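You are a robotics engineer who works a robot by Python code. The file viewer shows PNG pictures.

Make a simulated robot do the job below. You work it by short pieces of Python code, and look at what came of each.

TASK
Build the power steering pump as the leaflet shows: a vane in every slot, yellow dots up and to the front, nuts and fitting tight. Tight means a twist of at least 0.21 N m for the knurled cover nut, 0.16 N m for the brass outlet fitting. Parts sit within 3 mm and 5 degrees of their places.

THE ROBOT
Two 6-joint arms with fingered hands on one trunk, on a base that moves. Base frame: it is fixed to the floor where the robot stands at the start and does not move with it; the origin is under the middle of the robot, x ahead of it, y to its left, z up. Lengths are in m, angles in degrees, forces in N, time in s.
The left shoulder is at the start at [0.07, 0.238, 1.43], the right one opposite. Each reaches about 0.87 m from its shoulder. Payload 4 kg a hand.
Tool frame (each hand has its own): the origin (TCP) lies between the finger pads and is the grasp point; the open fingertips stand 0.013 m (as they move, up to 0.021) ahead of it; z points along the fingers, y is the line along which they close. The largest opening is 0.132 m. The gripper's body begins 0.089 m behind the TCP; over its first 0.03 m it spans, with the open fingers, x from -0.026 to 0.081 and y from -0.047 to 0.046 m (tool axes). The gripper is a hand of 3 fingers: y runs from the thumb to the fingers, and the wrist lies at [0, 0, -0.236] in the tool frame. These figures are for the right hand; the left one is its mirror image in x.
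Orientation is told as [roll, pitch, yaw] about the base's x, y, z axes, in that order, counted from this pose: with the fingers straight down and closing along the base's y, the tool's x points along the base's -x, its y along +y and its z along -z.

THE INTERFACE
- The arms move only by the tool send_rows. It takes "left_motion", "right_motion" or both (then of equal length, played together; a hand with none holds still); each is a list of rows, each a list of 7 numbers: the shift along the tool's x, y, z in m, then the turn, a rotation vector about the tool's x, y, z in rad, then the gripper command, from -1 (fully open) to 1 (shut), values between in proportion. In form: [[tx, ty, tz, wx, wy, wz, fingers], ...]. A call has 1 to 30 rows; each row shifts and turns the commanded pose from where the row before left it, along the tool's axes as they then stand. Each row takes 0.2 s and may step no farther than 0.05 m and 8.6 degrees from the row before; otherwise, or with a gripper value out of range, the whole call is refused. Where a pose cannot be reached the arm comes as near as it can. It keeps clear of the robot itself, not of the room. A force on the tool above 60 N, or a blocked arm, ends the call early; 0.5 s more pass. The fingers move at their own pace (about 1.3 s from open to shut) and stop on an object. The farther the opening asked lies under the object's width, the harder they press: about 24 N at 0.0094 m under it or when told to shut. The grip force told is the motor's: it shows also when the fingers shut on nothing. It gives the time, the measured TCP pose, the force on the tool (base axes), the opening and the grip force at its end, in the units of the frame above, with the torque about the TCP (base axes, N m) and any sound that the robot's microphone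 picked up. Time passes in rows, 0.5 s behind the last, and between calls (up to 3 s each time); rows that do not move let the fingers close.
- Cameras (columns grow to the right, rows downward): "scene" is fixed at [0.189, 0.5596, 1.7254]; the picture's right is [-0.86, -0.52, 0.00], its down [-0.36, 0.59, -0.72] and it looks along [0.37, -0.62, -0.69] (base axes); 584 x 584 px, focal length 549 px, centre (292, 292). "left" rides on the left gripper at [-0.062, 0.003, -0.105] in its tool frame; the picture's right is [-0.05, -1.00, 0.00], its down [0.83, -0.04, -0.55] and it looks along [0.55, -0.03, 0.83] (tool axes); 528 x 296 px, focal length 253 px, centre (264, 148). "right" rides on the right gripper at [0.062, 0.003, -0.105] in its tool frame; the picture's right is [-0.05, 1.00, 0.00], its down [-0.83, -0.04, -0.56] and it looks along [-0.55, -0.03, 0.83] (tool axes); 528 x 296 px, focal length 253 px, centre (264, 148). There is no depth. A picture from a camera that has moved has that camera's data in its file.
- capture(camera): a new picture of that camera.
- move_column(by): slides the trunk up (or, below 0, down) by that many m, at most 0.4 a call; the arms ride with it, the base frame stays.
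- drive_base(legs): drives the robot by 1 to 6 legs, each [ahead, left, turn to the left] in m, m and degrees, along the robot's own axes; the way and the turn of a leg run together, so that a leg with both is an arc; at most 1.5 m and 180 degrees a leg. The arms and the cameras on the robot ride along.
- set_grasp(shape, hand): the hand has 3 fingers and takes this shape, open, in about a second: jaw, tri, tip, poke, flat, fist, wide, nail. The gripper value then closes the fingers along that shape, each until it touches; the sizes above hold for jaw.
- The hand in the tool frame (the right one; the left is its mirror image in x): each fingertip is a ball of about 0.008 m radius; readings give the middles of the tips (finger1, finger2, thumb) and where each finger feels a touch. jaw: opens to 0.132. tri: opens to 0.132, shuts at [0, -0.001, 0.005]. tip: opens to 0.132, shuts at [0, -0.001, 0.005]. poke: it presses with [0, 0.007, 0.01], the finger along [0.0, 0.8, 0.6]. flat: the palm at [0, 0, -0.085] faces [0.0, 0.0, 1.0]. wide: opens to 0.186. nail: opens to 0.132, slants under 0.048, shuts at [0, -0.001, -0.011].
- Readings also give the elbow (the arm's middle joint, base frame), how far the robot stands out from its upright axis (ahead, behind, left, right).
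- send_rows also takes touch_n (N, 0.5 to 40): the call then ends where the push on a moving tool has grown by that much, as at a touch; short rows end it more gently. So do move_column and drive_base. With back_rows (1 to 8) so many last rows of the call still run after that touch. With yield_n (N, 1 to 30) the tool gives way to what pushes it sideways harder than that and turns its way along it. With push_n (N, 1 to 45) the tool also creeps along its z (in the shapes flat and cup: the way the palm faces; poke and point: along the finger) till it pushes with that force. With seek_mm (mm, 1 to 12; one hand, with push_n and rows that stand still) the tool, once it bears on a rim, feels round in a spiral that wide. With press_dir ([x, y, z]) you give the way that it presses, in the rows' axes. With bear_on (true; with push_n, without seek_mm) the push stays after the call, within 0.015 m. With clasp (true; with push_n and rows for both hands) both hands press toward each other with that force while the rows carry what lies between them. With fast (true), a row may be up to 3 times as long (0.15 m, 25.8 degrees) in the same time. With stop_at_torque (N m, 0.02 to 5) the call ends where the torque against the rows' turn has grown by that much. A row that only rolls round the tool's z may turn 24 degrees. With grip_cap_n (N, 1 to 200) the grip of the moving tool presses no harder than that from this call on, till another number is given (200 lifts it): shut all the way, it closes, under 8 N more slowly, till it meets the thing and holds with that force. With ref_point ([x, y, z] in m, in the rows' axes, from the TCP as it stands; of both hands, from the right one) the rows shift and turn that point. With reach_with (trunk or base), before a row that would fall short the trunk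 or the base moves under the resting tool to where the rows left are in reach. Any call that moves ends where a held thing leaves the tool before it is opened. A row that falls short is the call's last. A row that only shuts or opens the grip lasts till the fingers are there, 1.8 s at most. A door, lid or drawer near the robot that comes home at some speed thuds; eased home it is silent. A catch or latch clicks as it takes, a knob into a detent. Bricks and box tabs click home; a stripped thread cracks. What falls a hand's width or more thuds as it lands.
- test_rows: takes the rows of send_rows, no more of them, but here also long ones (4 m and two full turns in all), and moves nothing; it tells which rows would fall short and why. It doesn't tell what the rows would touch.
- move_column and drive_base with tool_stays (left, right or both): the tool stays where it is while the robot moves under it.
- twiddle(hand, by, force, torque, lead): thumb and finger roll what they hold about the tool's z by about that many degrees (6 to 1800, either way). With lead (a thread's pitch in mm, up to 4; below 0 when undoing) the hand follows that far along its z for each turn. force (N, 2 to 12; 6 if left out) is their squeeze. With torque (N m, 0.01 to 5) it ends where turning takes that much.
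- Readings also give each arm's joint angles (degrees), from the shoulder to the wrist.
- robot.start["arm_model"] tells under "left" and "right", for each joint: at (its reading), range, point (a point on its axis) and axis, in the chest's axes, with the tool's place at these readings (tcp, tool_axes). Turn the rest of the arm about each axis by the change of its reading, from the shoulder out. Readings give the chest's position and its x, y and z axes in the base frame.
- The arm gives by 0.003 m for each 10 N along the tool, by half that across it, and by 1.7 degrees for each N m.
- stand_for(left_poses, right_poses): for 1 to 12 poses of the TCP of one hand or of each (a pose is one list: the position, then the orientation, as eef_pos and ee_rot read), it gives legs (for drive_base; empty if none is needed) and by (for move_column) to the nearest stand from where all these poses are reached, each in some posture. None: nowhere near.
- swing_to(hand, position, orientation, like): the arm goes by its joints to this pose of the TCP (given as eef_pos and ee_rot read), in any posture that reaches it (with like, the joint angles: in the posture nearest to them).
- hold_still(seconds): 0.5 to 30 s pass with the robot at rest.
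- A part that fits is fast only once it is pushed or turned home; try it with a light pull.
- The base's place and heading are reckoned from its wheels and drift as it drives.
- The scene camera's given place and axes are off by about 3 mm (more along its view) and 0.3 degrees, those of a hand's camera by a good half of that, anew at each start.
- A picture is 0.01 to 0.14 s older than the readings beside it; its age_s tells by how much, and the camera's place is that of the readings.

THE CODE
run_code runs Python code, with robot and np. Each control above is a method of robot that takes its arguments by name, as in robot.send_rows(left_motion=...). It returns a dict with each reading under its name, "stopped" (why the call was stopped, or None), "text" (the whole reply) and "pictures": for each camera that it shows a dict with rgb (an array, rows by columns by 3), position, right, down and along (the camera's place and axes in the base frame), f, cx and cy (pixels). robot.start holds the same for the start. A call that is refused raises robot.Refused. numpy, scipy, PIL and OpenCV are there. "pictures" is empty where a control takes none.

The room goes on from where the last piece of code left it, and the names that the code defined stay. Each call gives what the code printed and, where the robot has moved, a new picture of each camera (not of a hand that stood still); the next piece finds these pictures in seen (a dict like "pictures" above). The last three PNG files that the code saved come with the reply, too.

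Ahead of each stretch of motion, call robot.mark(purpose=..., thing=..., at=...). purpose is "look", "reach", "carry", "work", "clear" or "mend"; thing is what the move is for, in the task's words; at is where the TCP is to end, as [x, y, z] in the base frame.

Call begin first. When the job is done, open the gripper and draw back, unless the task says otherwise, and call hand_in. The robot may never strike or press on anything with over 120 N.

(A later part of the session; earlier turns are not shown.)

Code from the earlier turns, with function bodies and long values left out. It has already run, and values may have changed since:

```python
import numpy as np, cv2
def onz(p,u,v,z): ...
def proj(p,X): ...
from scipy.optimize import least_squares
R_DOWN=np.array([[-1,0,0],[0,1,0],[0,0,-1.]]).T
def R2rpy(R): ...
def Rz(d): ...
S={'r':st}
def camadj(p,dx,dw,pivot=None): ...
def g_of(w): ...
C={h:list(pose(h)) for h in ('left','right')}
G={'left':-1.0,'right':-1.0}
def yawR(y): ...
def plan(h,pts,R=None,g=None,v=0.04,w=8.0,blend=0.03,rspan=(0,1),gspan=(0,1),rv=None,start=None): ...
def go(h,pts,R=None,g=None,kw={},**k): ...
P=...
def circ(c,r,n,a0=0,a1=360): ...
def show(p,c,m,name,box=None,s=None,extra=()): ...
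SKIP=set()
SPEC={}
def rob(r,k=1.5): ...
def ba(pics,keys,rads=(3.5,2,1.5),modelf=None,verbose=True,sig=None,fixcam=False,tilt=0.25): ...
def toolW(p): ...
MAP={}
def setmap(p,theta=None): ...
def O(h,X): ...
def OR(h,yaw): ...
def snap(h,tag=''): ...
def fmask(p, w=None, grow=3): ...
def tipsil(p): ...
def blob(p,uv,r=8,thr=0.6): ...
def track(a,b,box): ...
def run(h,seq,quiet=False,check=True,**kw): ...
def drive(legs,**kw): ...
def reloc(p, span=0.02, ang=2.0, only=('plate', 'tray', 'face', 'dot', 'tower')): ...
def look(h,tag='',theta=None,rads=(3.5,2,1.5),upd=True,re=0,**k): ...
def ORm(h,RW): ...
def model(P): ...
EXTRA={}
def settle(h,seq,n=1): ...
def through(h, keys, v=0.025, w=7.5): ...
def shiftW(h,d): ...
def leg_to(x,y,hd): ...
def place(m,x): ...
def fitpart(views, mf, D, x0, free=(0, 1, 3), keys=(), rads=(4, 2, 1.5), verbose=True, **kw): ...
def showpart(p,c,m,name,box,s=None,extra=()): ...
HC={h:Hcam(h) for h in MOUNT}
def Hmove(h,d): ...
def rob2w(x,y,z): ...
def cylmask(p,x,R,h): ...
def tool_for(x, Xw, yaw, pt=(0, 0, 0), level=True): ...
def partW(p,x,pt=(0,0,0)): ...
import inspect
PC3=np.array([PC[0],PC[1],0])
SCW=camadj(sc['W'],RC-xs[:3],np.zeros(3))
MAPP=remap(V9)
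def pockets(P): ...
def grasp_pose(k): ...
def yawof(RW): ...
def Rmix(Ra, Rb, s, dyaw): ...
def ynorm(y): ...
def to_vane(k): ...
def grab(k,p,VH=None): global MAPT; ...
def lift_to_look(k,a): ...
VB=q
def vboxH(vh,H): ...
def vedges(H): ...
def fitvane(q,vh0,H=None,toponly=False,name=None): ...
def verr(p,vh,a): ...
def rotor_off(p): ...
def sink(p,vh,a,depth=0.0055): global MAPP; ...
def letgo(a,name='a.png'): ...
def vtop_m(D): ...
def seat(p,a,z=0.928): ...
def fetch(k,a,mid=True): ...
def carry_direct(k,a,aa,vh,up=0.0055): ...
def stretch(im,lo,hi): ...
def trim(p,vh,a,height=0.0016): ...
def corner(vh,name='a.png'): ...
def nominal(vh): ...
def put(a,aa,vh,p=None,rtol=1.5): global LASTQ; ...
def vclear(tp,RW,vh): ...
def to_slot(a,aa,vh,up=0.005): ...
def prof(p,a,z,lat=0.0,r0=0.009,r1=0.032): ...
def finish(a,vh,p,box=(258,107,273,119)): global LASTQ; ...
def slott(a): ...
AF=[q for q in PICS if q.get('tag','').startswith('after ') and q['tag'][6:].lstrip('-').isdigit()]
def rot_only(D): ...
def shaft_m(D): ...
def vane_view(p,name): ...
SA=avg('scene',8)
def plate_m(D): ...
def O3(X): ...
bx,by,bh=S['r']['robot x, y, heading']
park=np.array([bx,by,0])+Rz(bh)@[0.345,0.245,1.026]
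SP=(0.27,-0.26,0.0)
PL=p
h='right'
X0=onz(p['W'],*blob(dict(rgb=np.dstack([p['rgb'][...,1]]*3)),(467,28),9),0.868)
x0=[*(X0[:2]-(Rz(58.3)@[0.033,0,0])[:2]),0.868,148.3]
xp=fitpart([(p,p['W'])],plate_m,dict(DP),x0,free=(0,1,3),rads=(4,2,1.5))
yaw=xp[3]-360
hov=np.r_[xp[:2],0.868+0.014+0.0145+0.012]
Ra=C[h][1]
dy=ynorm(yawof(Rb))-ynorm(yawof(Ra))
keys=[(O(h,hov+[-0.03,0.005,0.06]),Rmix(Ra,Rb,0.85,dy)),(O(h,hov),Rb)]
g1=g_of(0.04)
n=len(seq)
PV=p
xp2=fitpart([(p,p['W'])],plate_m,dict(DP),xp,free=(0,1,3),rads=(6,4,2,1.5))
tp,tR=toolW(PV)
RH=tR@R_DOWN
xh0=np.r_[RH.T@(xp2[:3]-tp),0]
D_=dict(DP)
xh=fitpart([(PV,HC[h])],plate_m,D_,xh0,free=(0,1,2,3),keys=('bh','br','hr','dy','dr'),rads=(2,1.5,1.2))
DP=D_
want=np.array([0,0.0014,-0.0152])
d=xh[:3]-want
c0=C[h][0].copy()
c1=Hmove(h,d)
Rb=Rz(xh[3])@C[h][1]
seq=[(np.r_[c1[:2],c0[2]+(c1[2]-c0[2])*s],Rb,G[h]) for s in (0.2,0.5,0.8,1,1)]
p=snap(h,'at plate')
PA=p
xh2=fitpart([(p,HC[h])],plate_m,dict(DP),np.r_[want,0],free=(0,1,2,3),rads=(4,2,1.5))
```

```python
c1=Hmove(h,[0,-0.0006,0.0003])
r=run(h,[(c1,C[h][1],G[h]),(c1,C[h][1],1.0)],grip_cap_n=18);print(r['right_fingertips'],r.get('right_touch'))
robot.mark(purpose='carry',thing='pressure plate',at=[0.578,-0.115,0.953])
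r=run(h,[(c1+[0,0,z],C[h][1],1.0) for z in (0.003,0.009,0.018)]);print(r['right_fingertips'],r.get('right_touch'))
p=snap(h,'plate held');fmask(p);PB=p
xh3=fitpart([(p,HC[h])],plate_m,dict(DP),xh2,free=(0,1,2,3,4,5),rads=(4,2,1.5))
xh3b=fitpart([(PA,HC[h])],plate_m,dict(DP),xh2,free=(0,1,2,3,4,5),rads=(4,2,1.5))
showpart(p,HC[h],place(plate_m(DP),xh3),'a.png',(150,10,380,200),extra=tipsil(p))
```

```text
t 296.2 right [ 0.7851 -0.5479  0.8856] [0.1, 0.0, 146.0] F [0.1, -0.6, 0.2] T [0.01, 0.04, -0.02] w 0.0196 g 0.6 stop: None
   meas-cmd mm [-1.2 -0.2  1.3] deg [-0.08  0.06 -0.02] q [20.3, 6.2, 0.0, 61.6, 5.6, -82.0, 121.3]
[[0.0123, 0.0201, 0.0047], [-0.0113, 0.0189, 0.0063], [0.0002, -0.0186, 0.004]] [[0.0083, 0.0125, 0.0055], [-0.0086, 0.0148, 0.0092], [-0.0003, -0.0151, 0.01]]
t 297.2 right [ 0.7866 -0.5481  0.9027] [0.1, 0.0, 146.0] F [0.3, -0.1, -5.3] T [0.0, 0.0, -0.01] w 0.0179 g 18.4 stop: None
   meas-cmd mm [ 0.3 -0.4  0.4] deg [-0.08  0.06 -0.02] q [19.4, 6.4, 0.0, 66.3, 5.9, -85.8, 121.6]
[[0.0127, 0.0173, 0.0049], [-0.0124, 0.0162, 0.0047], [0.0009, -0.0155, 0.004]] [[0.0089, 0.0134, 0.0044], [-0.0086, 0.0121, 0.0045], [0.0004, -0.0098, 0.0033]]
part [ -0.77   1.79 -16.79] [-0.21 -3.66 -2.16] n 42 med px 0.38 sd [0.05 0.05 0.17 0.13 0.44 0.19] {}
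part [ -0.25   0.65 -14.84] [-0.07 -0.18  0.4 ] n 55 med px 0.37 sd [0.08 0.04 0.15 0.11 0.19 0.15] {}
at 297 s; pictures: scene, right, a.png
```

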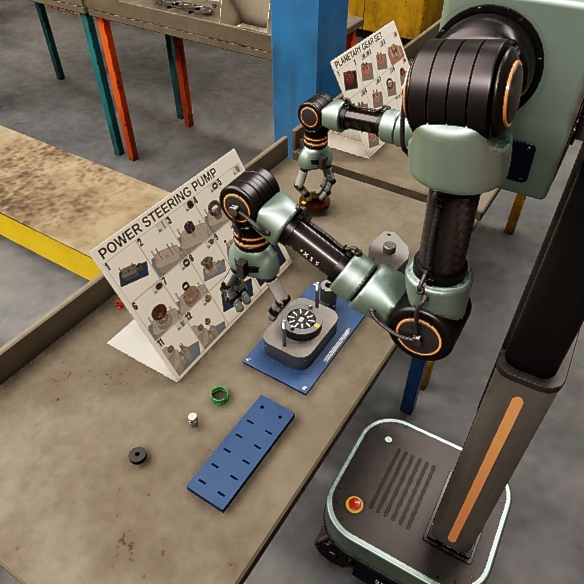

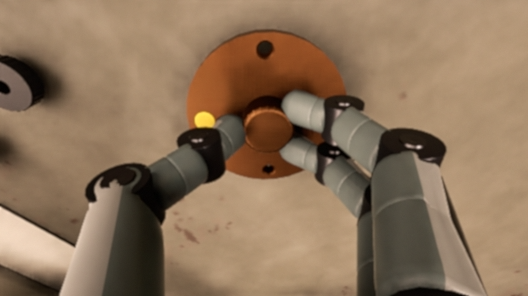

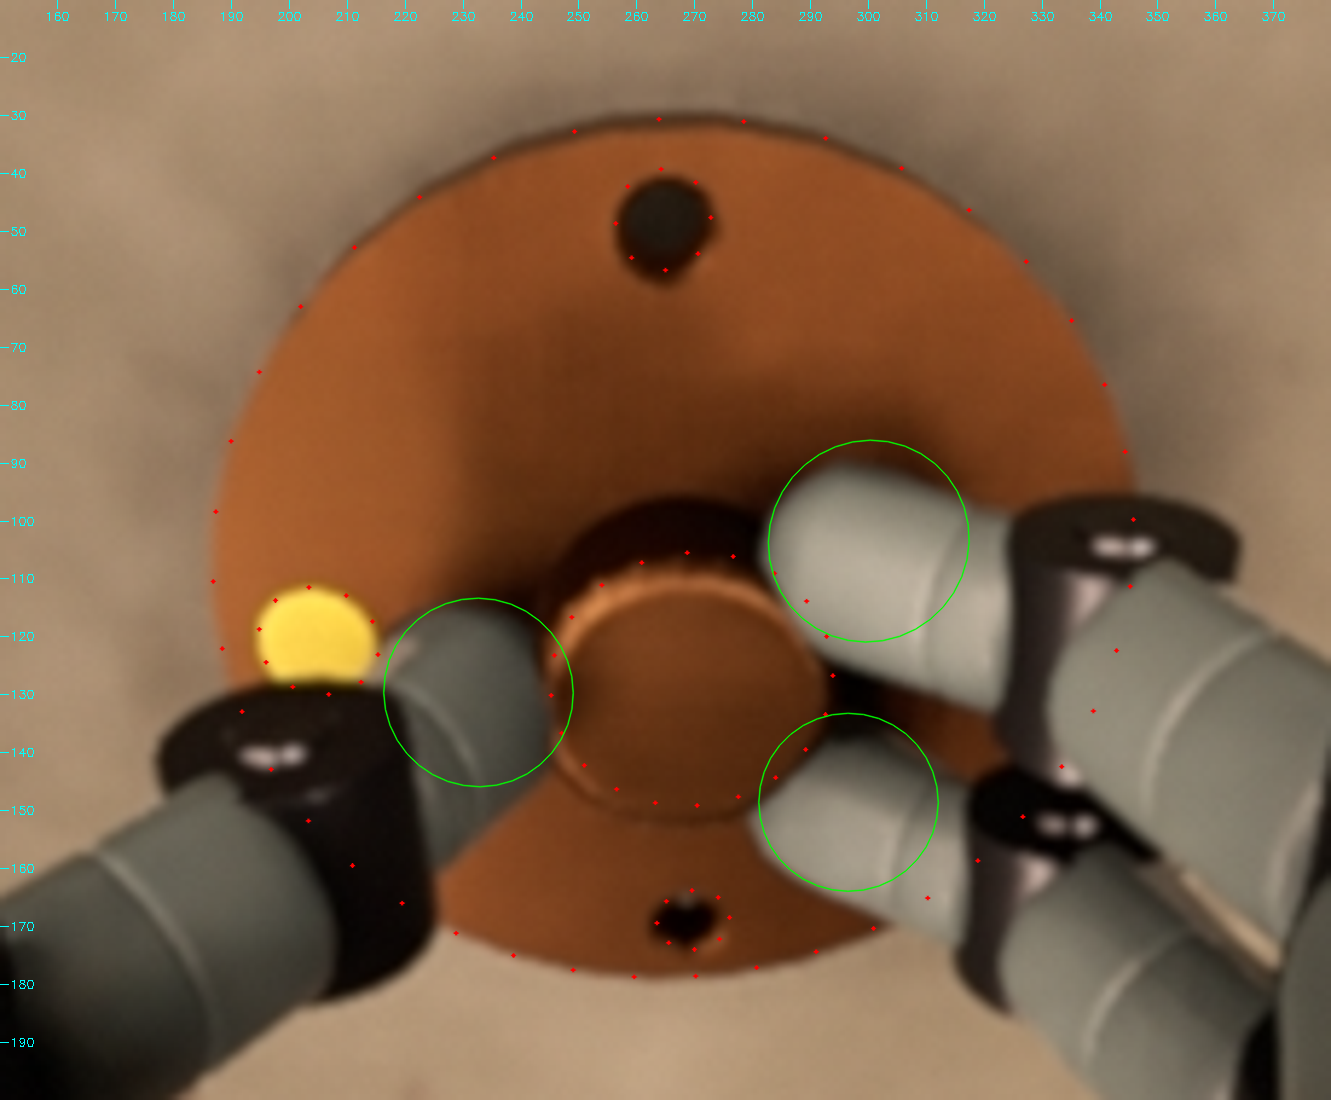

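```python
def plate_m(D):
    return {'out':(*circ((0,0,0),D['R'],36,-128,128),1,(-.5,.1,.8)),'outB':(*circ((0,0,-D['t']),D['R'],10,143,217),1,(-.2,.3,.8)),'outT':(*circ((0,0,0),D['R'],6,162,198),-1,(1,0,0)),
            'h1':(*circ((D['hy'],0,0),D['hr'],10),1,(1,0,0)),'h2':(*circ((-D['hy'],0,0),D['hr'],12),1,(1,0,0)),
            'dot':(*circ((0,-D['dy'],0),D['dr'],12),-1,(0,1,0)),'base':(*circ((0,0,0),D['br'],10,130,230),1,(1,0,0)),'topfar':(*circ((0,0,D['bh']),D['br'],6,-35,35),1,(1,0,0))}
DP['t']=0.008;DP['br']=0.012;DP['br']=0.012
def pm2(D):
    m=plate_m(D);m.pop('topfar');return m
fmask(PA,grow=0) if 'grow' in inspect.signature(fmask).parameters else None
D_=dict(DP);xa=fitpart([(PA,HC[h])],pm2,D_,np.r_[xh2[:4],0,0],free=(0,1,2,3),keys=('t','br','hr','dy','dr','hy'),rads=(2,1.5,1.2),thr=0.02);DP=D_
xa2=fitpart([(PA,HC[h])],pm2,dict(DP),xa,free=(0,1,2,3,4,5),rads=(2,1.5,1.2),thr=0.02)
fmask(PB,grow=0)
xb=fitpart([(PB,HC[h])],pm2,dict(DP),xa+[0,0.001,-0.0005,0,0,0],free=(0,1,2,3,4,5),rads=(3,2,1.5,1.2),thr=0.02)
showpart(PB,HC[h],place(pm2(DP),xb),'a.png',(150,10,380,200))
SB1=(0.17,0.31,0.0)
pr=Rz(-SB1[2])@(O(h,PC3)-[SB1[0],SB1[1],0]);end=rob2w(pr[0],pr[1],1.035);print(pr,end)
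Ra=C[h][1];Rb=OR(h,-90);dy=ynorm(yawof(Rb))-ynorm(yawof(Ra));c0=C[h][0]
keys=[(c0+[-0.01,-0.01,0.05],Rmix(Ra,Rb,0.15,dy)),(end,Rb)]
r=run(h,through(h,keys,v=0.02,w=7.5))
r=drive([leg_to(*SB1)])
p=snap(h,'plate over pump');fmask(p,grow=0);PC1=p
xc=fitpart([(p,HC[h])],pm2,dict(DP),xb,free=(0,1,2,3,4,5),rads=(3,2,1.5,1.2),thr=0.02)
fmask(p);cylmask(p,xc,0.042,0.008);p['skip']=set(SKIP);reloc(p,0.02);ba([p],[]);setmap(p)
show(p,p['W'],model(P),'b.png')
```

```text
part [ -0.09   0.62 -15.42] [-0.05  0.    0.  ] n 67 med px 0.13 sd [0.05 0.04 0.1  0.09 0.43 0.05 0.04 0.39 0.16 0.07] {'t': 7.44, 'br': 12.51, 'hr': 3.62, 'dy': 32.78, 'dr': 5.51, 'hy': 34.89}
part [ -0.05   0.63 -15.6 ] [-0.08 -0.44 -0.24] n 66 med px 0.12 sd [0.04 0.03 0.13 0.08 0.21 0.15] {}
part [ -0.43   1.59 -15.84] [-0.7  -1.91 -0.49] n 64 med px 0.16 sd [0.04 0.04 0.13 0.1  0.31 0.15] {}
[ 0.4068 -0.4255  0.0005] [ 0.679  -0.6787  1.035 ]
t 301.4 right [ 0.6808 -0.6793  1.0353] [-0.2, -0.1, -92.6] F [-0.5, 0.3, -5.6] T [0.01, 0.02, -0.01] w 0.0179 g 18.6 stop: None
   meas-cmd mm [ 1.8 -0.6  0.3] deg [-0.09  0.2  -0.29] q [-0.8, 41.7, 0.0, 103.4, 42.3, -99.4, 11.6]
base [0.1685, 0.3095, -0.9] chest [0.1697, 0.3105, 1.4841] stop None
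t 304.5 left [0.5202 0.5453 1.0266] [-0.1, -0.1, -90.3] F [0.1, 0.1, 0.4] T [-0.02, -0.03, -0.02] w 0.0449 g 0.0 stop: None
t 304.5 right [ 0.5751 -0.1162  1.036 ] [-0.1, -0.4, -93.3] F [-0.6, 1.0, -5.0] T [-0.05, 0.02, 0.02] w 0.0176 g 17.7 stop: None
part [ -0.57   1.62 -16.23] [-1.72 -3.1  -0.42] n 64 med px 0.20 sd [0.04 0.04 0.13 0.1  0.36 0.16] {}
reloc [2.3119 0.001  0.     0.    ]
plate over pump n 30 med px 0.06 pos [   3.34   62.75 1140.87] d [-0.3 -0.4  0.8] rot [ 0.01 -0.03  0.12] sd [0.49 1.44 0.26]
tool in W [  -0.76    0.09 1036.31] [ -0.07  -0.39 -90.88] map -2.42 [ 575.85 -116.32   -0.31]
at 305 s; pictures: scene, right, left, a.png, b.png
```

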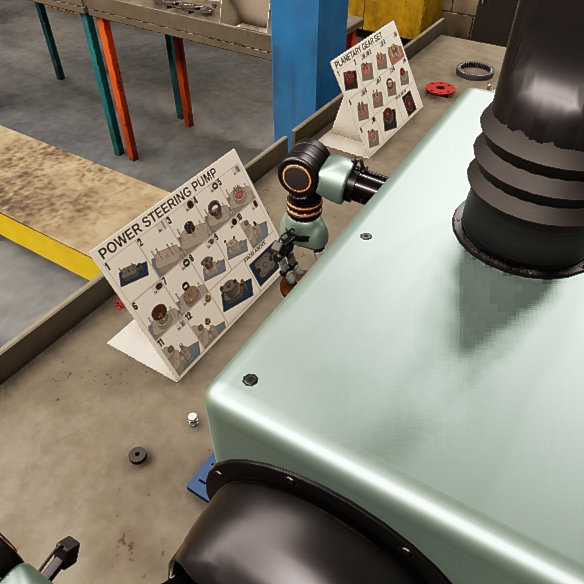

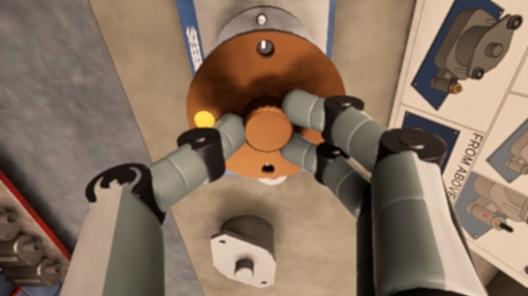

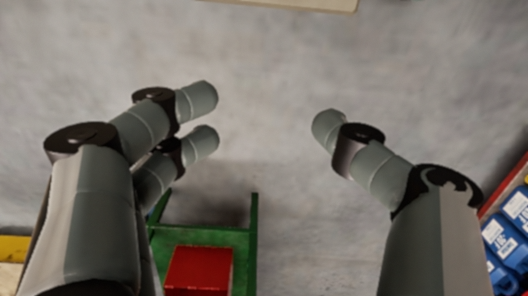

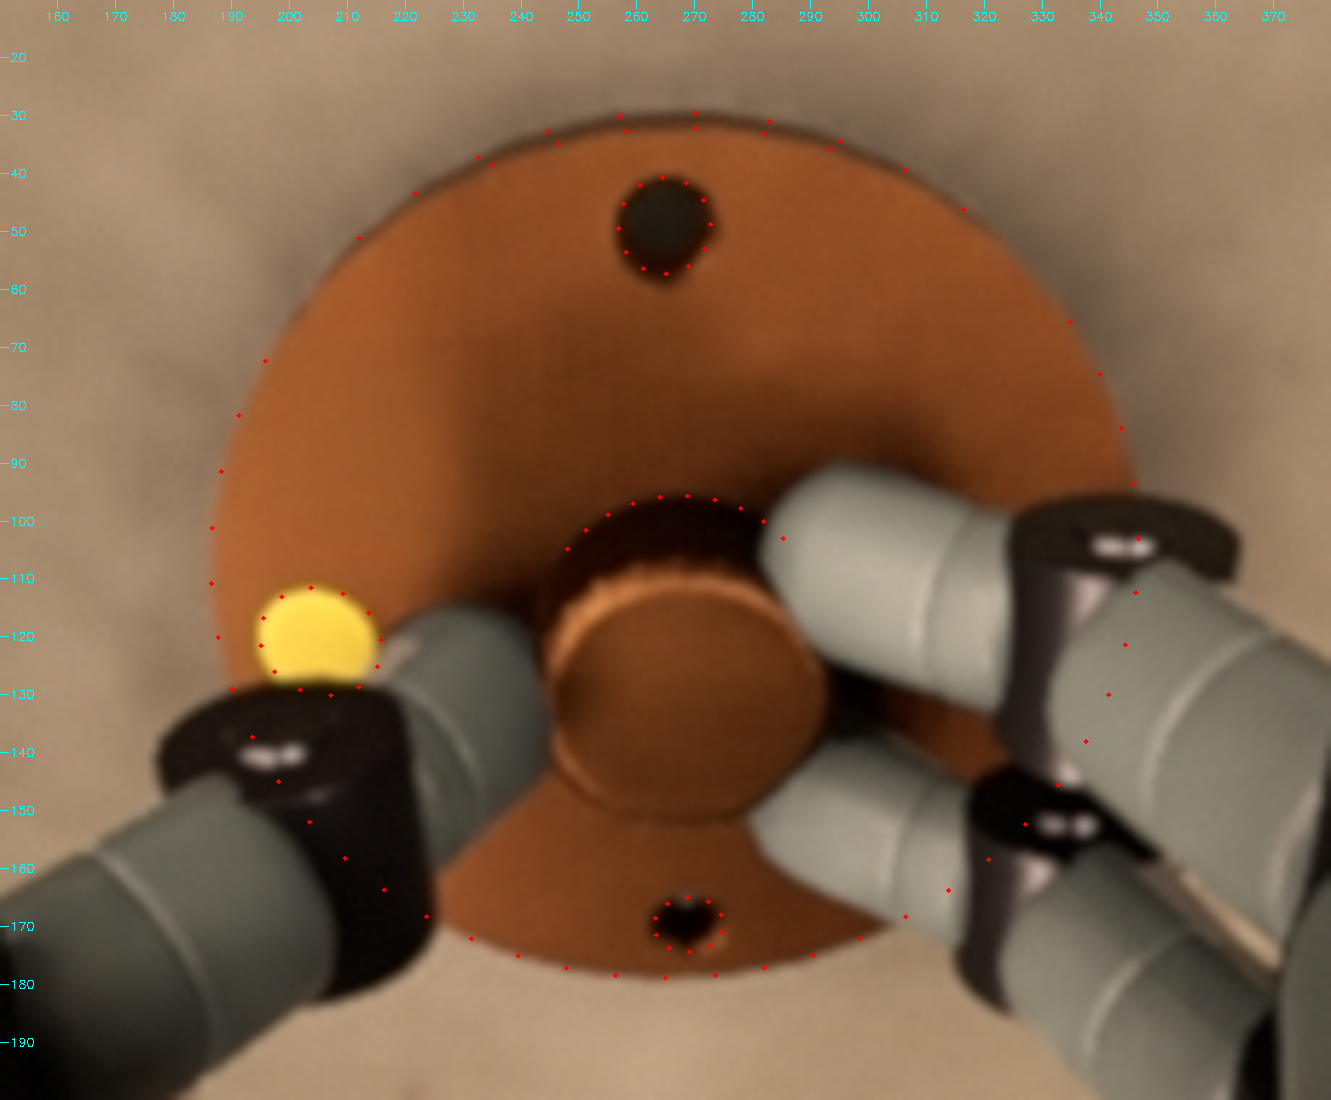

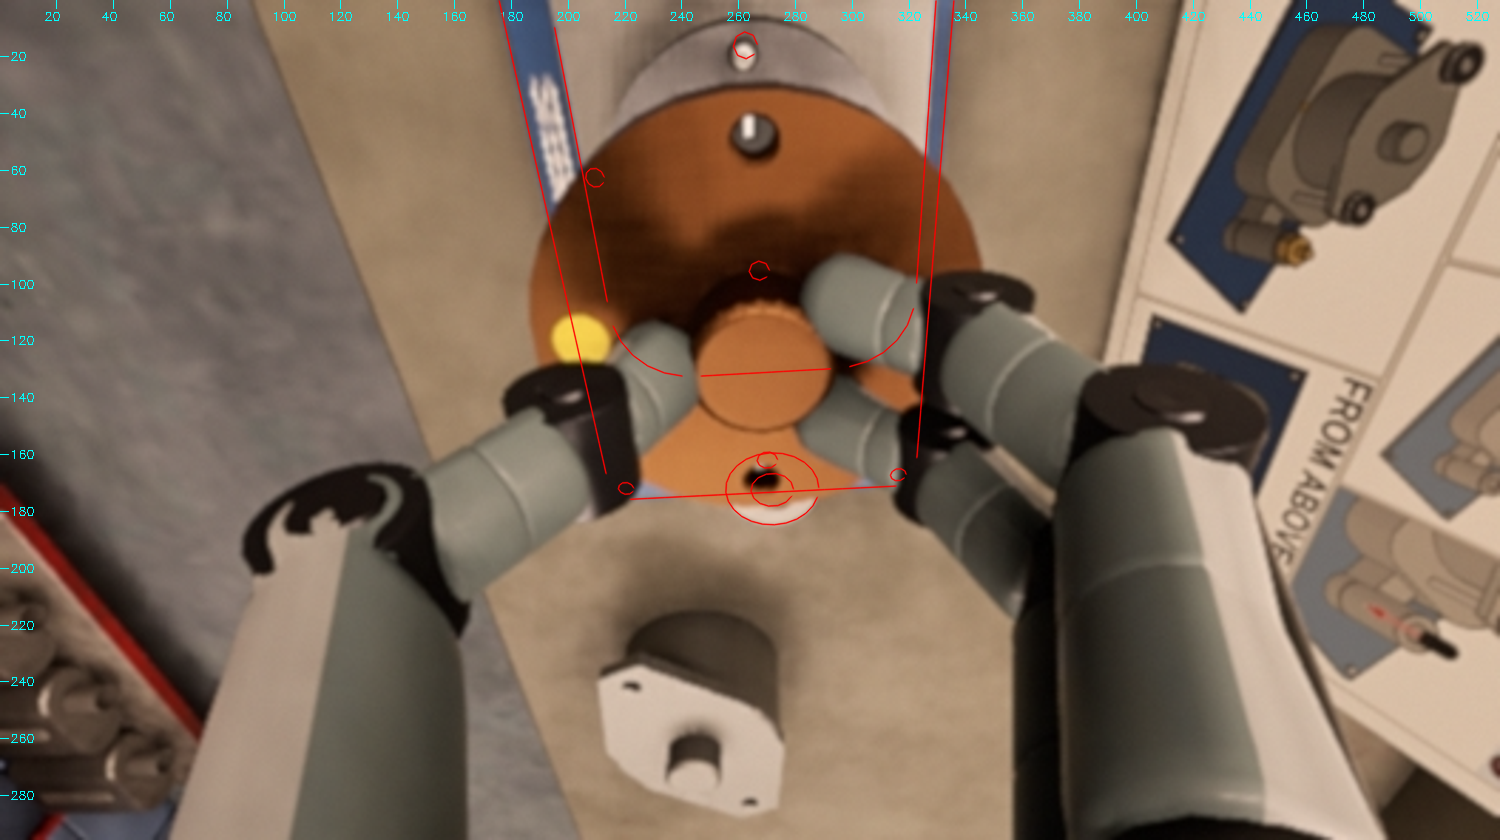

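```python
print(track(PB,PC1,(192,108,218,127)),track(PB,PC1,(255,160,282,178)),track(PB,PC1,(250,135,282,156)))
xc=np.r_[xb[:3]+[-0.0001,0,-0.0002],-0.7,-2.0,-0.4]
tp,RW=tool_for(xc,PC3+[0,0,0.9373+0.005],-90,(0,0,-0.008));print(tp,R2rpy(RW))
r=run(h,settle(h,plan(h,[O(h,tp)],ORm(h,RW),v=0.02),1))
p=snap(h,'plate low');fmask(p,grow=0);PC2=p
xd=fitpart([(p,HC[h])],pm2,dict(DP),xc,free=(0,1,2,3,4,5),rads=(2,1.5,1.2),thr=0.02)
showpart(p,HC[h],place(pm2(DP),xd),'a.png',(150,10,380,200),s=4.5)
fmask(p);cylmask(p,xd,0.042,0.008);p['skip']=set(SKIP);ba([p],[]);setmap(p)
print(partW(p,xd,(0,0,-0.008)))
m=model(P);m['dL']=circ((0,0.0358,0.9373),0.003,10);m['ring']=circ((-0.0004,0.0005,0.9298),0.042,40)
show(p,p['W'],m,'b.png',(100,0,420,280))
```

```text
[ 0.09 -0.54] [-0.02 -0.19] [15.15 -0.49]
[-0.0021  0.0005  0.9663] [  2.       0.3998 -89.286 ]
t 306.7 right [ 0.5744 -0.1184  0.9655] [1.7, 0.4, -91.6] F [0.3, -0.1, -5.5] T [-0.01, 0.0, 0.02] w 0.0172 g 17.7 stop: None
   meas-cmd mm [ 0.7 -2.7 -0.5] deg [0.01 0.3  0.11] q [-3.5, 35.3, 0.0, 95.6, 35.5, -89.3, 4.3]
part [ -0.6    1.26 -16.62] [-1.56 -2.54 -0.7 ] n 63 med px 0.18 sd [0.04 0.04 0.15 0.08 0.31 0.18] {}
plate low n 64 med px 0.18 pos [  -3.99   63.07 1071.29] d [-0.8  1.3 -0.5] rot [-0.42 -0.59  0.18] sd [0.31 0.52 0.15]
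tool in W [ -1.7    1.04 966.29] [  2.29  -0.03 -88.99] map -2.72 [ 575.39 -116.81   -0.32]
(array([0.0002, 0.0016, 0.9417]), array([ -0.2312,  -0.7406, -90.5846]))
at 307 s; pictures: scene, right, left, a.png, b.png
```

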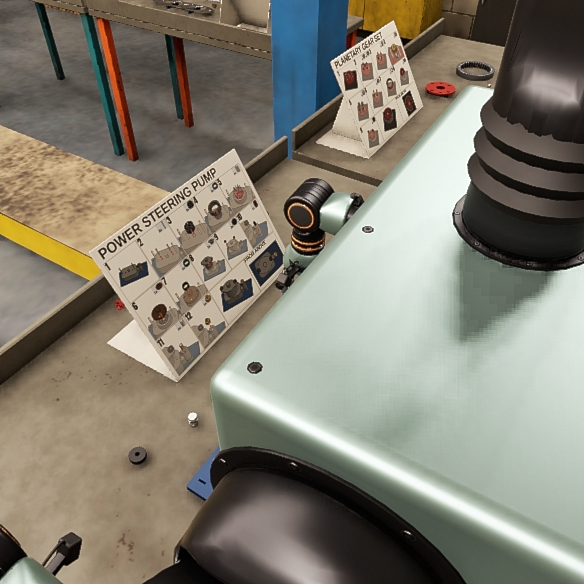

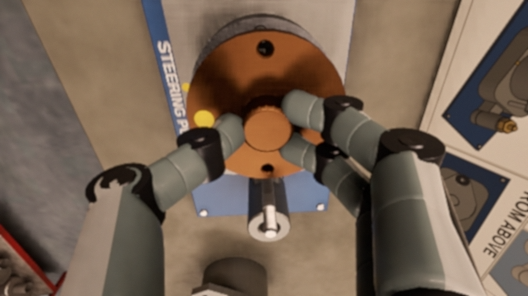

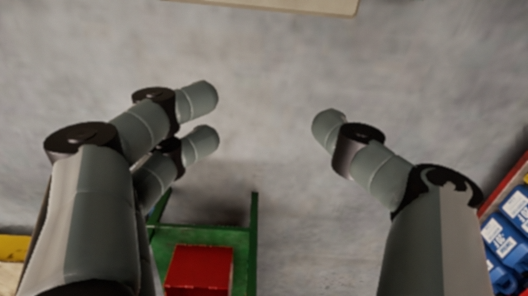

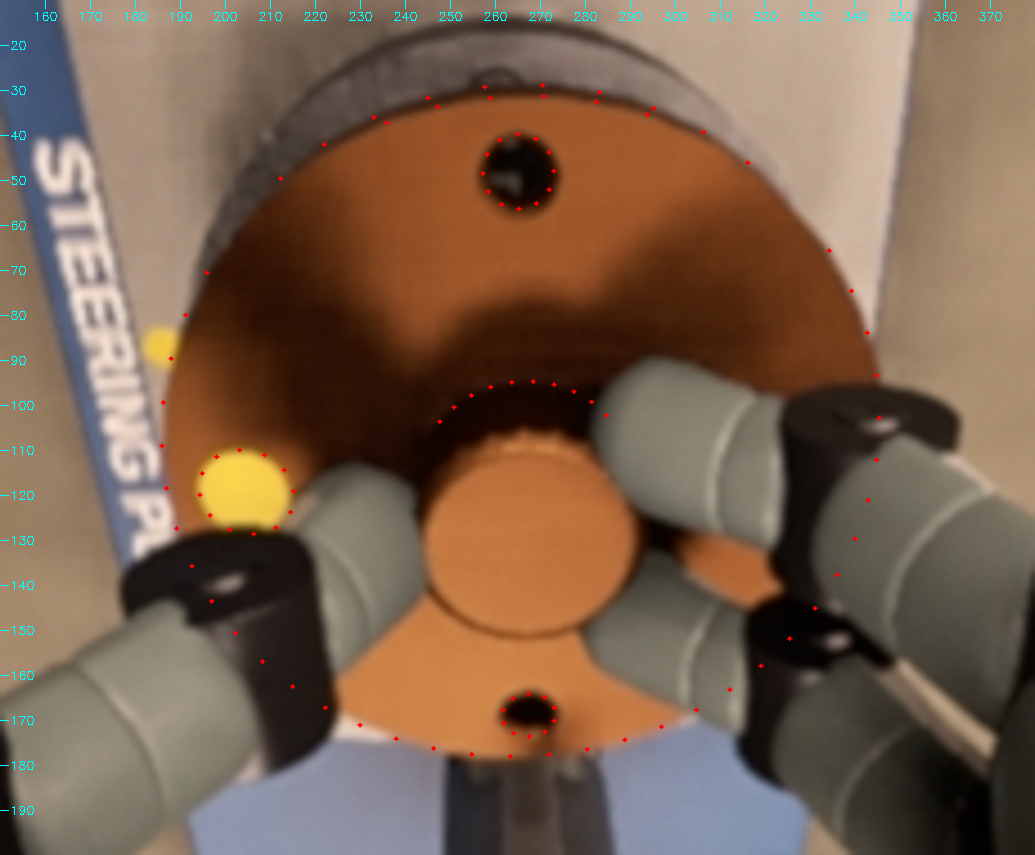

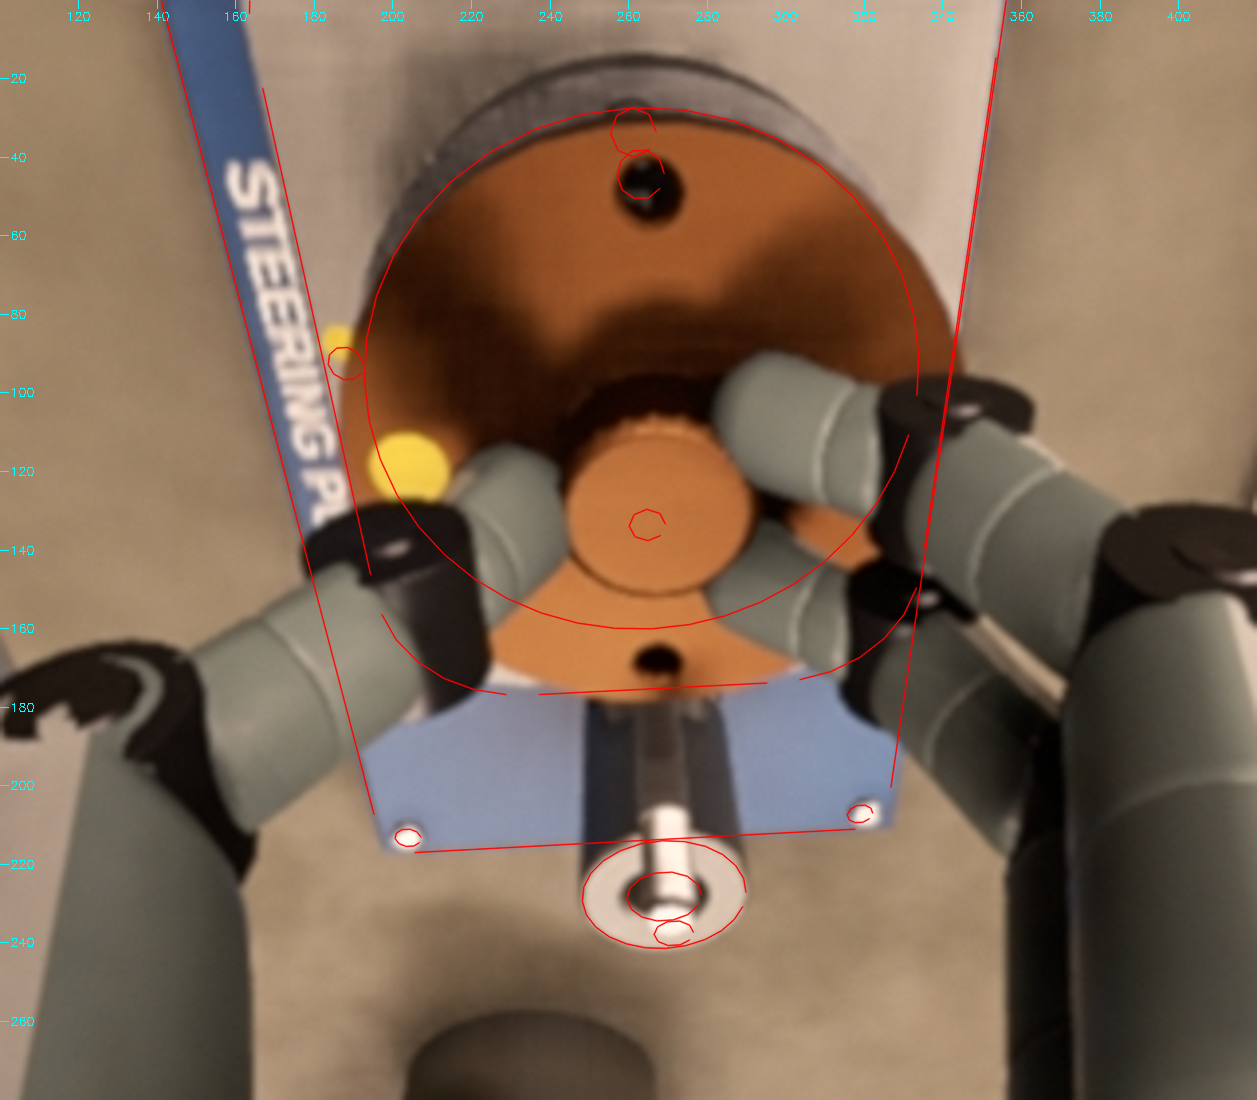

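```python
EXTRA['ring']=lambda P:{'ringtop':circ((-0.0004,0.0005,0.9298),0.042,14,55,125)}
SPEC['ringtop']=(-1,None,0.03,3)
p=PC2;best=None
W00=dict(p['W0'])
for dy in (-0.002,0,0.002,0.004,0.006,0.008):
    p['W']=camadj(W00,np.array([0,-dy+0.002,0]),np.zeros(3));p.pop('W0',None);ba([p],[]);print('   ',partW(p,xd,(0,0,-0.008)),proj(p['W'],np.array([[P['dotx'],P['doty'],P['fz']]])).round(1))
```

```text
plate low n 63 med px 0.16 pos [  -3.86   62.14 1071.36] d [-0.7 -3.7 -0.4] rot [-0.29 -0.56  0.15] sd [0.31 0.57 0.15]
    (array([0.0002, 0.0009, 0.9417]), array([ -0.2645,  -0.6081, -90.6112])) [[187.8  91.8]]
plate low n 64 med px 0.18 pos [  -4.01   63.11 1071.3 ] d [-0.9 -0.7 -0.4] rot [-0.43 -0.6   0.18] sd [0.32 0.51 0.15]
    (array([0.0002, 0.0016, 0.9417]), array([ -0.2236,  -0.7454, -90.5837])) [[188.   92.6]]
plate low n 64 med px 0.18 pos [  -3.99   63.07 1071.29] d [-0.8  1.3 -0.5] rot [-0.42 -0.59  0.18] sd [0.31 0.52 0.15]
    (array([0.0002, 0.0016, 0.9417]), array([ -0.2312,  -0.7406, -90.5846])) [[188.   92.6]]
plate low n 84 med px 0.17 pos [  -2.41   56.61 1071.34] d [ 0.7 -3.2 -0.4] rot [ 0.41 -0.2  -0.11] sd [0.18 0.1  0.1 ]
    (array([ 0.0006, -0.003 ,  0.9409]), array([ -0.6384,   0.0921, -90.8678])) [[186.4  87.3]]
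plate low n 86 med px 0.20 pos [  -2.41   56.63 1071.35] d [ 0.7 -1.2 -0.4] rot [ 0.41 -0.2  -0.1 ] sd [0.18 0.1  0.1 ]
    (array([ 0.0006, -0.003 ,  0.9409]), array([ -0.6369,   0.0899, -90.8662])) [[186.5  87.3]]
plate low n 85 med px 0.18 pos [  -2.43   56.61 1071.34] d [ 0.7  0.8 -0.4] rot [ 0.41 -0.2  -0.1 ] sd [0.18 0.1  0.1 ]
    (array([ 0.0005, -0.003 ,  0.9409]), array([ -0.6342,   0.0911, -90.8666])) [[186.5  87.3]]
at 307 s; pictures: none, as the robot has not moved
```

```python
setmap(p)
tp,RW=tool_for(xd,PC3+[0,0,0.9373+0.0018],-90,(0,0,-0.008))
r=run(h,[(O(h,tp+[0,-0.001,0.001]),ORm(h,RW),1.0)]+[(O(h,tp),ORm(h,RW),1.0)]*2)
def plook(tag,x0):
    p=snap(h,tag);fmask(p,grow=0)
    x=fitpart([(p,HC[h])],pm2,dict(DP),x0,free=(0,1,2,3,4,5),rads=(2,1.5,1.2),thr=0.02)
    fmask(p);cylmask(p,x,0.0405,0.008);p['skip']=set(SKIP);ba([p],[]);print(partW(p,x,(0,0,-0.008)));return p,x
PC3_,xe=plook('plate mouth',xd);p=PC3_
m=model(P);m['dL']=circ((0,0.0358,0.9373),0.003,10)
show(p,p['W'],m,'b.png',(100,0,420,280))
```

```text
tool in W [ -1.17  -3.88 965.43] [  1.91   0.81 -89.28] map -2.43 [ 575.07 -111.86    0.53]
t 307.4 right [ 0.5738 -0.1139  0.9646] [2.2, 0.9, -90.9] F [0.5, -0.6, -5.8] T [-0.01, -0.02, -0.03] w 0.0172 g 18.2 stop: None
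   meas-cmd mm [ 0.7 -2.5  0.4] deg [ 0.2   0.34 -0.06] q [-4.0, 35.1, 0.0, 96.2, 35.6, -88.7, 3.8]
part [ -0.55   1.28 -16.6 ] [-1.76 -3.04 -0.7 ] n 66 med px 0.21 sd [0.04 0.04 0.13 0.08 0.3  0.17] {}
plate mouth n 83 med px 0.17 pos [  -5.45   61.14 1070.41] d [-0.8  0.5  0.8] rot [ 0.34 -0.21  0.  ] sd [0.21 0.24 0.11]
(array([-0.0005,  0.0025,  0.9396]), array([ -0.6324,   0.5146, -90.2503]))
at 307 s; pictures: scene, right, b.png
```

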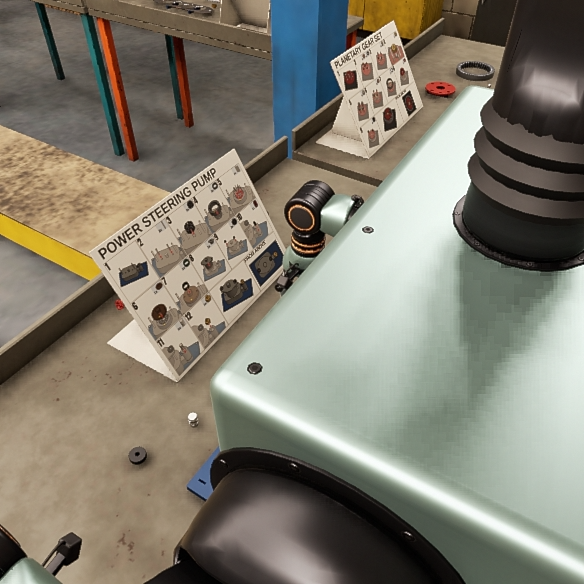

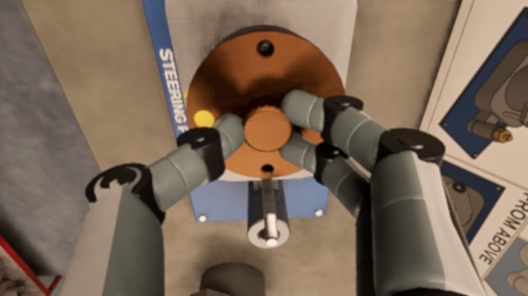

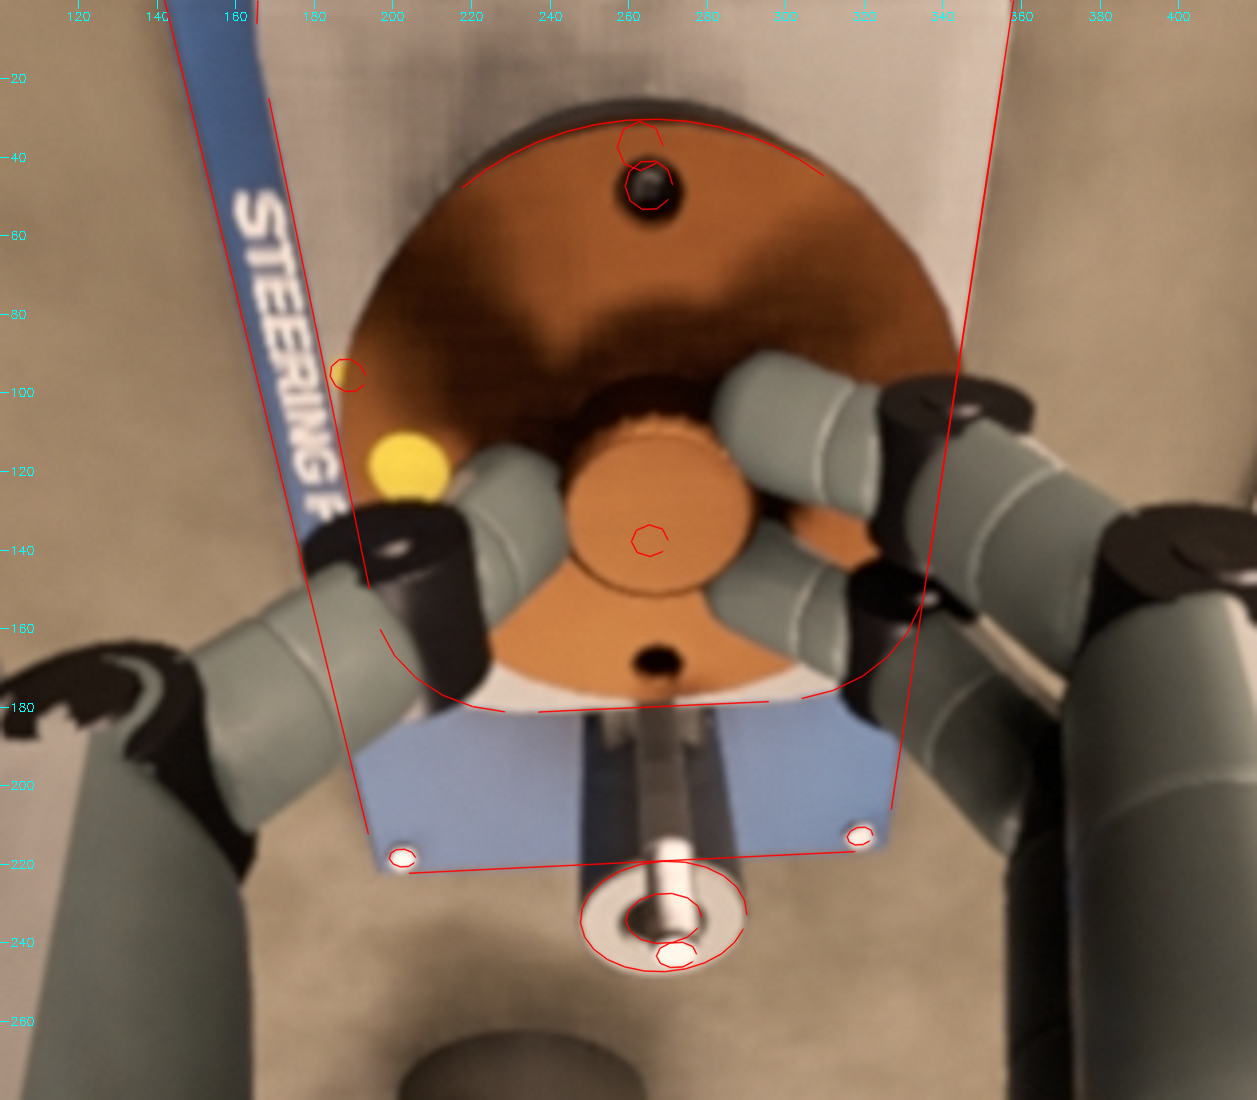

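```python
c1=shiftW(h,[0.0005,-0.0011,-0.0005])
seq=[(c1,C[h][1],1.0)]*2+[(c1-[0,0,z],C[h][1],1.0) for z in (0.002,0.004,0.006,0.008,0.010,0.012,0.014)]
r=run(h,seq,touch_n=6)
EXTRA.pop('ring')
MAP[h]=(MAP[h][0],MAP[h][1]+[-0.0008,-0.0005,0])
p,xf=plook('plate down',xe);PD=p
show(p,p['W'],model(P),'b.png',(100,0,420,280))
```

```text
t 309.7 right [ 0.5725 -0.1148  0.9562] [2.4, 0.8, -90.8] F [-1.3, -2.0, -3.0] T [0.0, -0.11, -0.04] w 0.0145 g 17.8 stop: stopped in row 9 (right hand): the force on the tool changed by as much as was asked; the commanded pose now lies on the row's line, as far along as the tool got
   meas-cmd mm [ 0.5 -1.9  0.1] deg [0.1  0.14 0.04] q [-4.1, 34.3, 0.0, 95.0, 34.9, -87.5, 3.1]
    ["stopped in row 9 (right hand): the force on the tool changed by as much as was asked; the commanded pose now lies on the row's line, as far along as the tool got"]
part [ -1.33   1.02 -16.82] [-0.72 -3.22 -1.17] n 61 med px 0.20 sd [0.04 0.04 0.14 0.1  0.3  0.17] {}
plate down n 88 med px 0.21 pos [  -6.     60.27 1062.27] d [-0.6  0.4  0.8] rot [ 0.42 -0.19 -0.06] sd [0.2  0.23 0.1 ]
(array([-0.001 ,  0.0023,  0.9312]), array([ -0.6226,   0.0411, -89.2002]))
at 310 s; pictures: scene, right, b.png
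```

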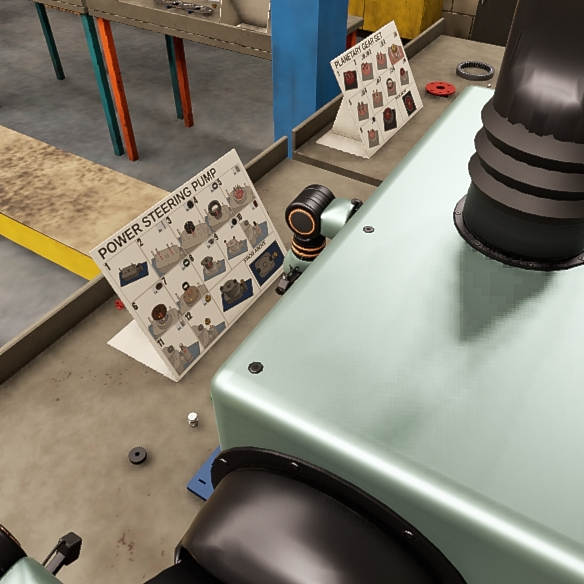

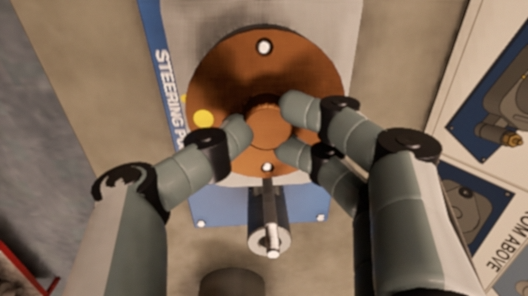

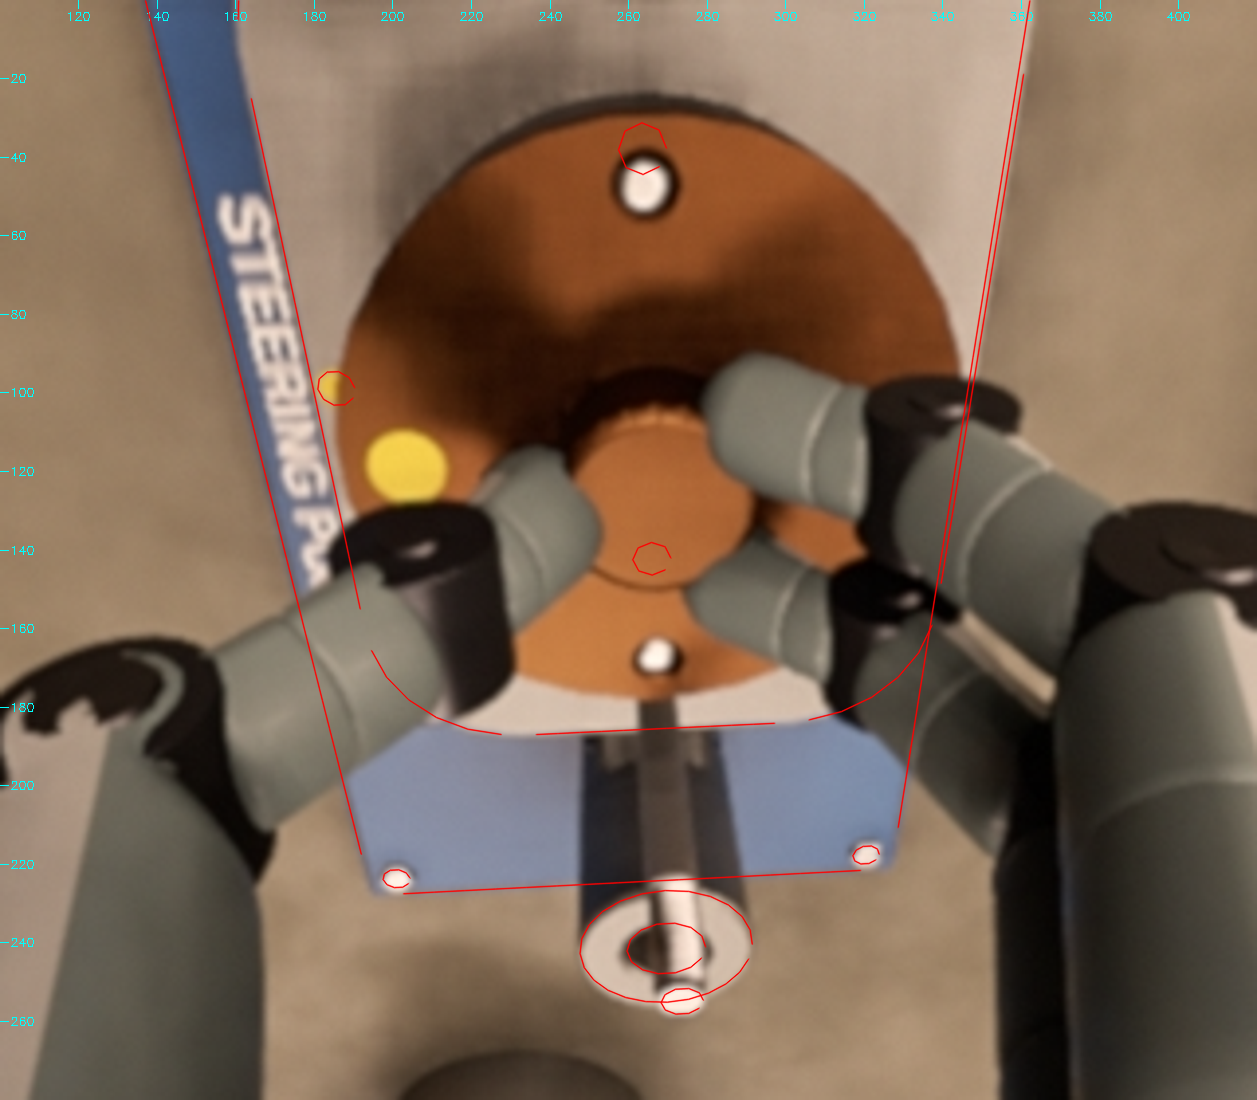

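```python
robot.mark(purpose='work',thing='pressure plate',at=[float(v) for v in C[h][0]-[0,0,0.002]])
c0=shiftW(h,[0,-0.0004,0])
r=run(h,[(c0-[0,0,z],C[h][1],1.0) for z in (0.0015,0.003,0.0045,0.006)],touch_n=9)
p,xg_=plook('plate pressed',xf);print(toolW(p)[0],toolW(PD)[0])
```

```text
t 311.0 right [ 0.5731 -0.1162  0.9552] [2.8, 0.8, -90.8] F [-1.2, -1.4, -3.1] T [-0.01, -0.09, 0.0] w 0.0138 g 17.8 stop: stopped in row 4 (right hand): the force on the tool changed by as much as was asked; the commanded pose now lies on the row's line, as far along as the tool got
   meas-cmd mm [ 0.5 -1.9  0.1] deg [ 0.09 -0.26  0.03] q [-4.2, 34.5, 0.0, 95.0, 34.9, -87.2, 3.1]
    ["stopped in row 4 (right hand): the force on the tool changed by as much as was asked; the commanded pose now lies on the row's line, as far along as the tool got"]
part [ -2.07   1.03 -17.14] [-0.57 -3.64 -1.07] n 60 med px 0.21 sd [0.04 0.04 0.14 0.1  0.32 0.17] {}
plate pressed n 89 med px 0.17 pos [  -6.18   59.92 1062.35] d [-0.7  1.5  1.9] rot [ 0.28 -0.09 -0.04] sd [0.2  0.19 0.1 ]
(array([-0.0005,  0.0024,  0.9312]), array([ -0.7466,   0.0036, -89.0305]))
[-0.0022 -0.      0.9562] [-0.0026  0.0006  0.956 ]
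at 311 s; pictures: scene
```

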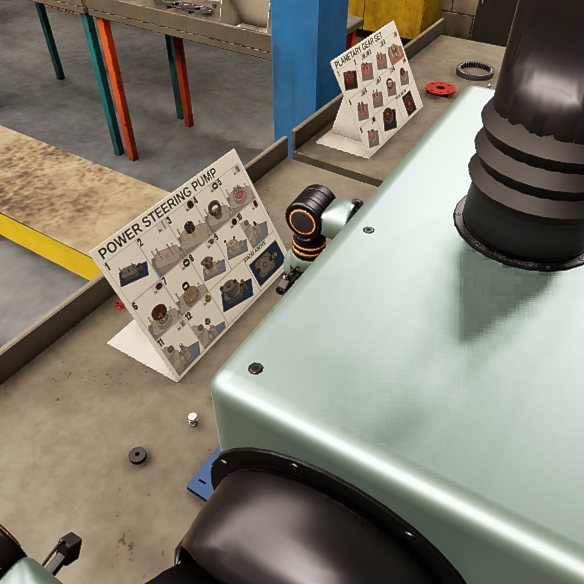

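```python
def greenmask(p):
    a=np.array(p['rgb'],float);return (a[...,1]-0.5*(a[...,0]+a[...,2]))/(a.sum(-1)+30)
def cylfit(views,x0,feat,thr,verbose=True,free=(0,1,2,3),win=14):
    # x = cx,cy,R,ztop ; match support functions of the segmented blob and of the projected cylinder
    ang=np.radians(np.arange(0,360,15));dirs=np.stack([np.cos(ang),np.sin(ang)],1);obs=[]
    def pts(x,c): return proj(c,np.r_[circ((x[0],x[1],x[3]),x[2],48)[0],circ((x[0],x[1],0.86),x[2],48)[0]])
    for p,c in views:
        uv=pts(x0,c);u0,v0=np.floor(uv.min(0)-win).astype(int);u1,v1=np.ceil(uv.max(0)+win).astype(int);u0=max(u0,0);v0=max(v0,0)
        F=cv2.resize(feat(p)[v0:v1,u0:u1],None,fx=6,fy=6,interpolation=cv2.INTER_CUBIC);n,lab,st,_=cv2.connectedComponentsWithStats(np.uint8(F>thr))
        k=1+np.argmax(st[1:,4]);yy,xx=np.nonzero(lab==k);Q=np.stack([(xx+.5)/6+u0,(yy+.5)/6+v0],1);obs.append((Q@dirs.T).max(0))
    x0=np.array(x0,float);free=list(free)
    def f(z):
        x=x0.copy();x[free]+=z*1e-3;return np.concatenate([rob(((pts(x,c)@dirs.T).max(0)-o)/0.4,2) for (p,c),o in zip(views,obs)])
    s=least_squares(f,np.zeros(len(free)));x=x0.copy();x[free]+=s.x*1e-3
    if verbose: print('cyl',(x*1000).round(2),'rms px',(np.sqrt((s.fun**2).mean())*0.4).round(2))
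    return x
q126=AF[-1];q54=AF[4]
vs=[(PL,PL['W']),(VB,VB['W']),(q126,q126['W']),(q54,q54['W']),(AF[3],AF[3]['W']),(SA,SCW)]
GS=cylfit(vs,[0.056,0.206,0.016,0.876],greenmask,0.05)
for v in vs: cylfit([v],GS,greenmask,0.05,free=(0,1))
```

```text
cyl [ 54.71 205.34  17.65 873.71] rms px 0.29
cyl [ 54.44 204.92  17.65 873.71] rms px 0.21
cyl [ 54.88 205.27  17.65 873.71] rms px 0.17
cyl [ 54.8  205.89  17.65 873.71] rms px 0.22
cyl [ 54.78 205.33  17.65 873.71] rms px 0.26
cyl [ 54.85 205.74  17.65 873.71] rms px 0.15
cyl [ 54.26 205.53  17.65 873.71] rms px 0.4
at 311 s; pictures: none, as the robot has not moved
```

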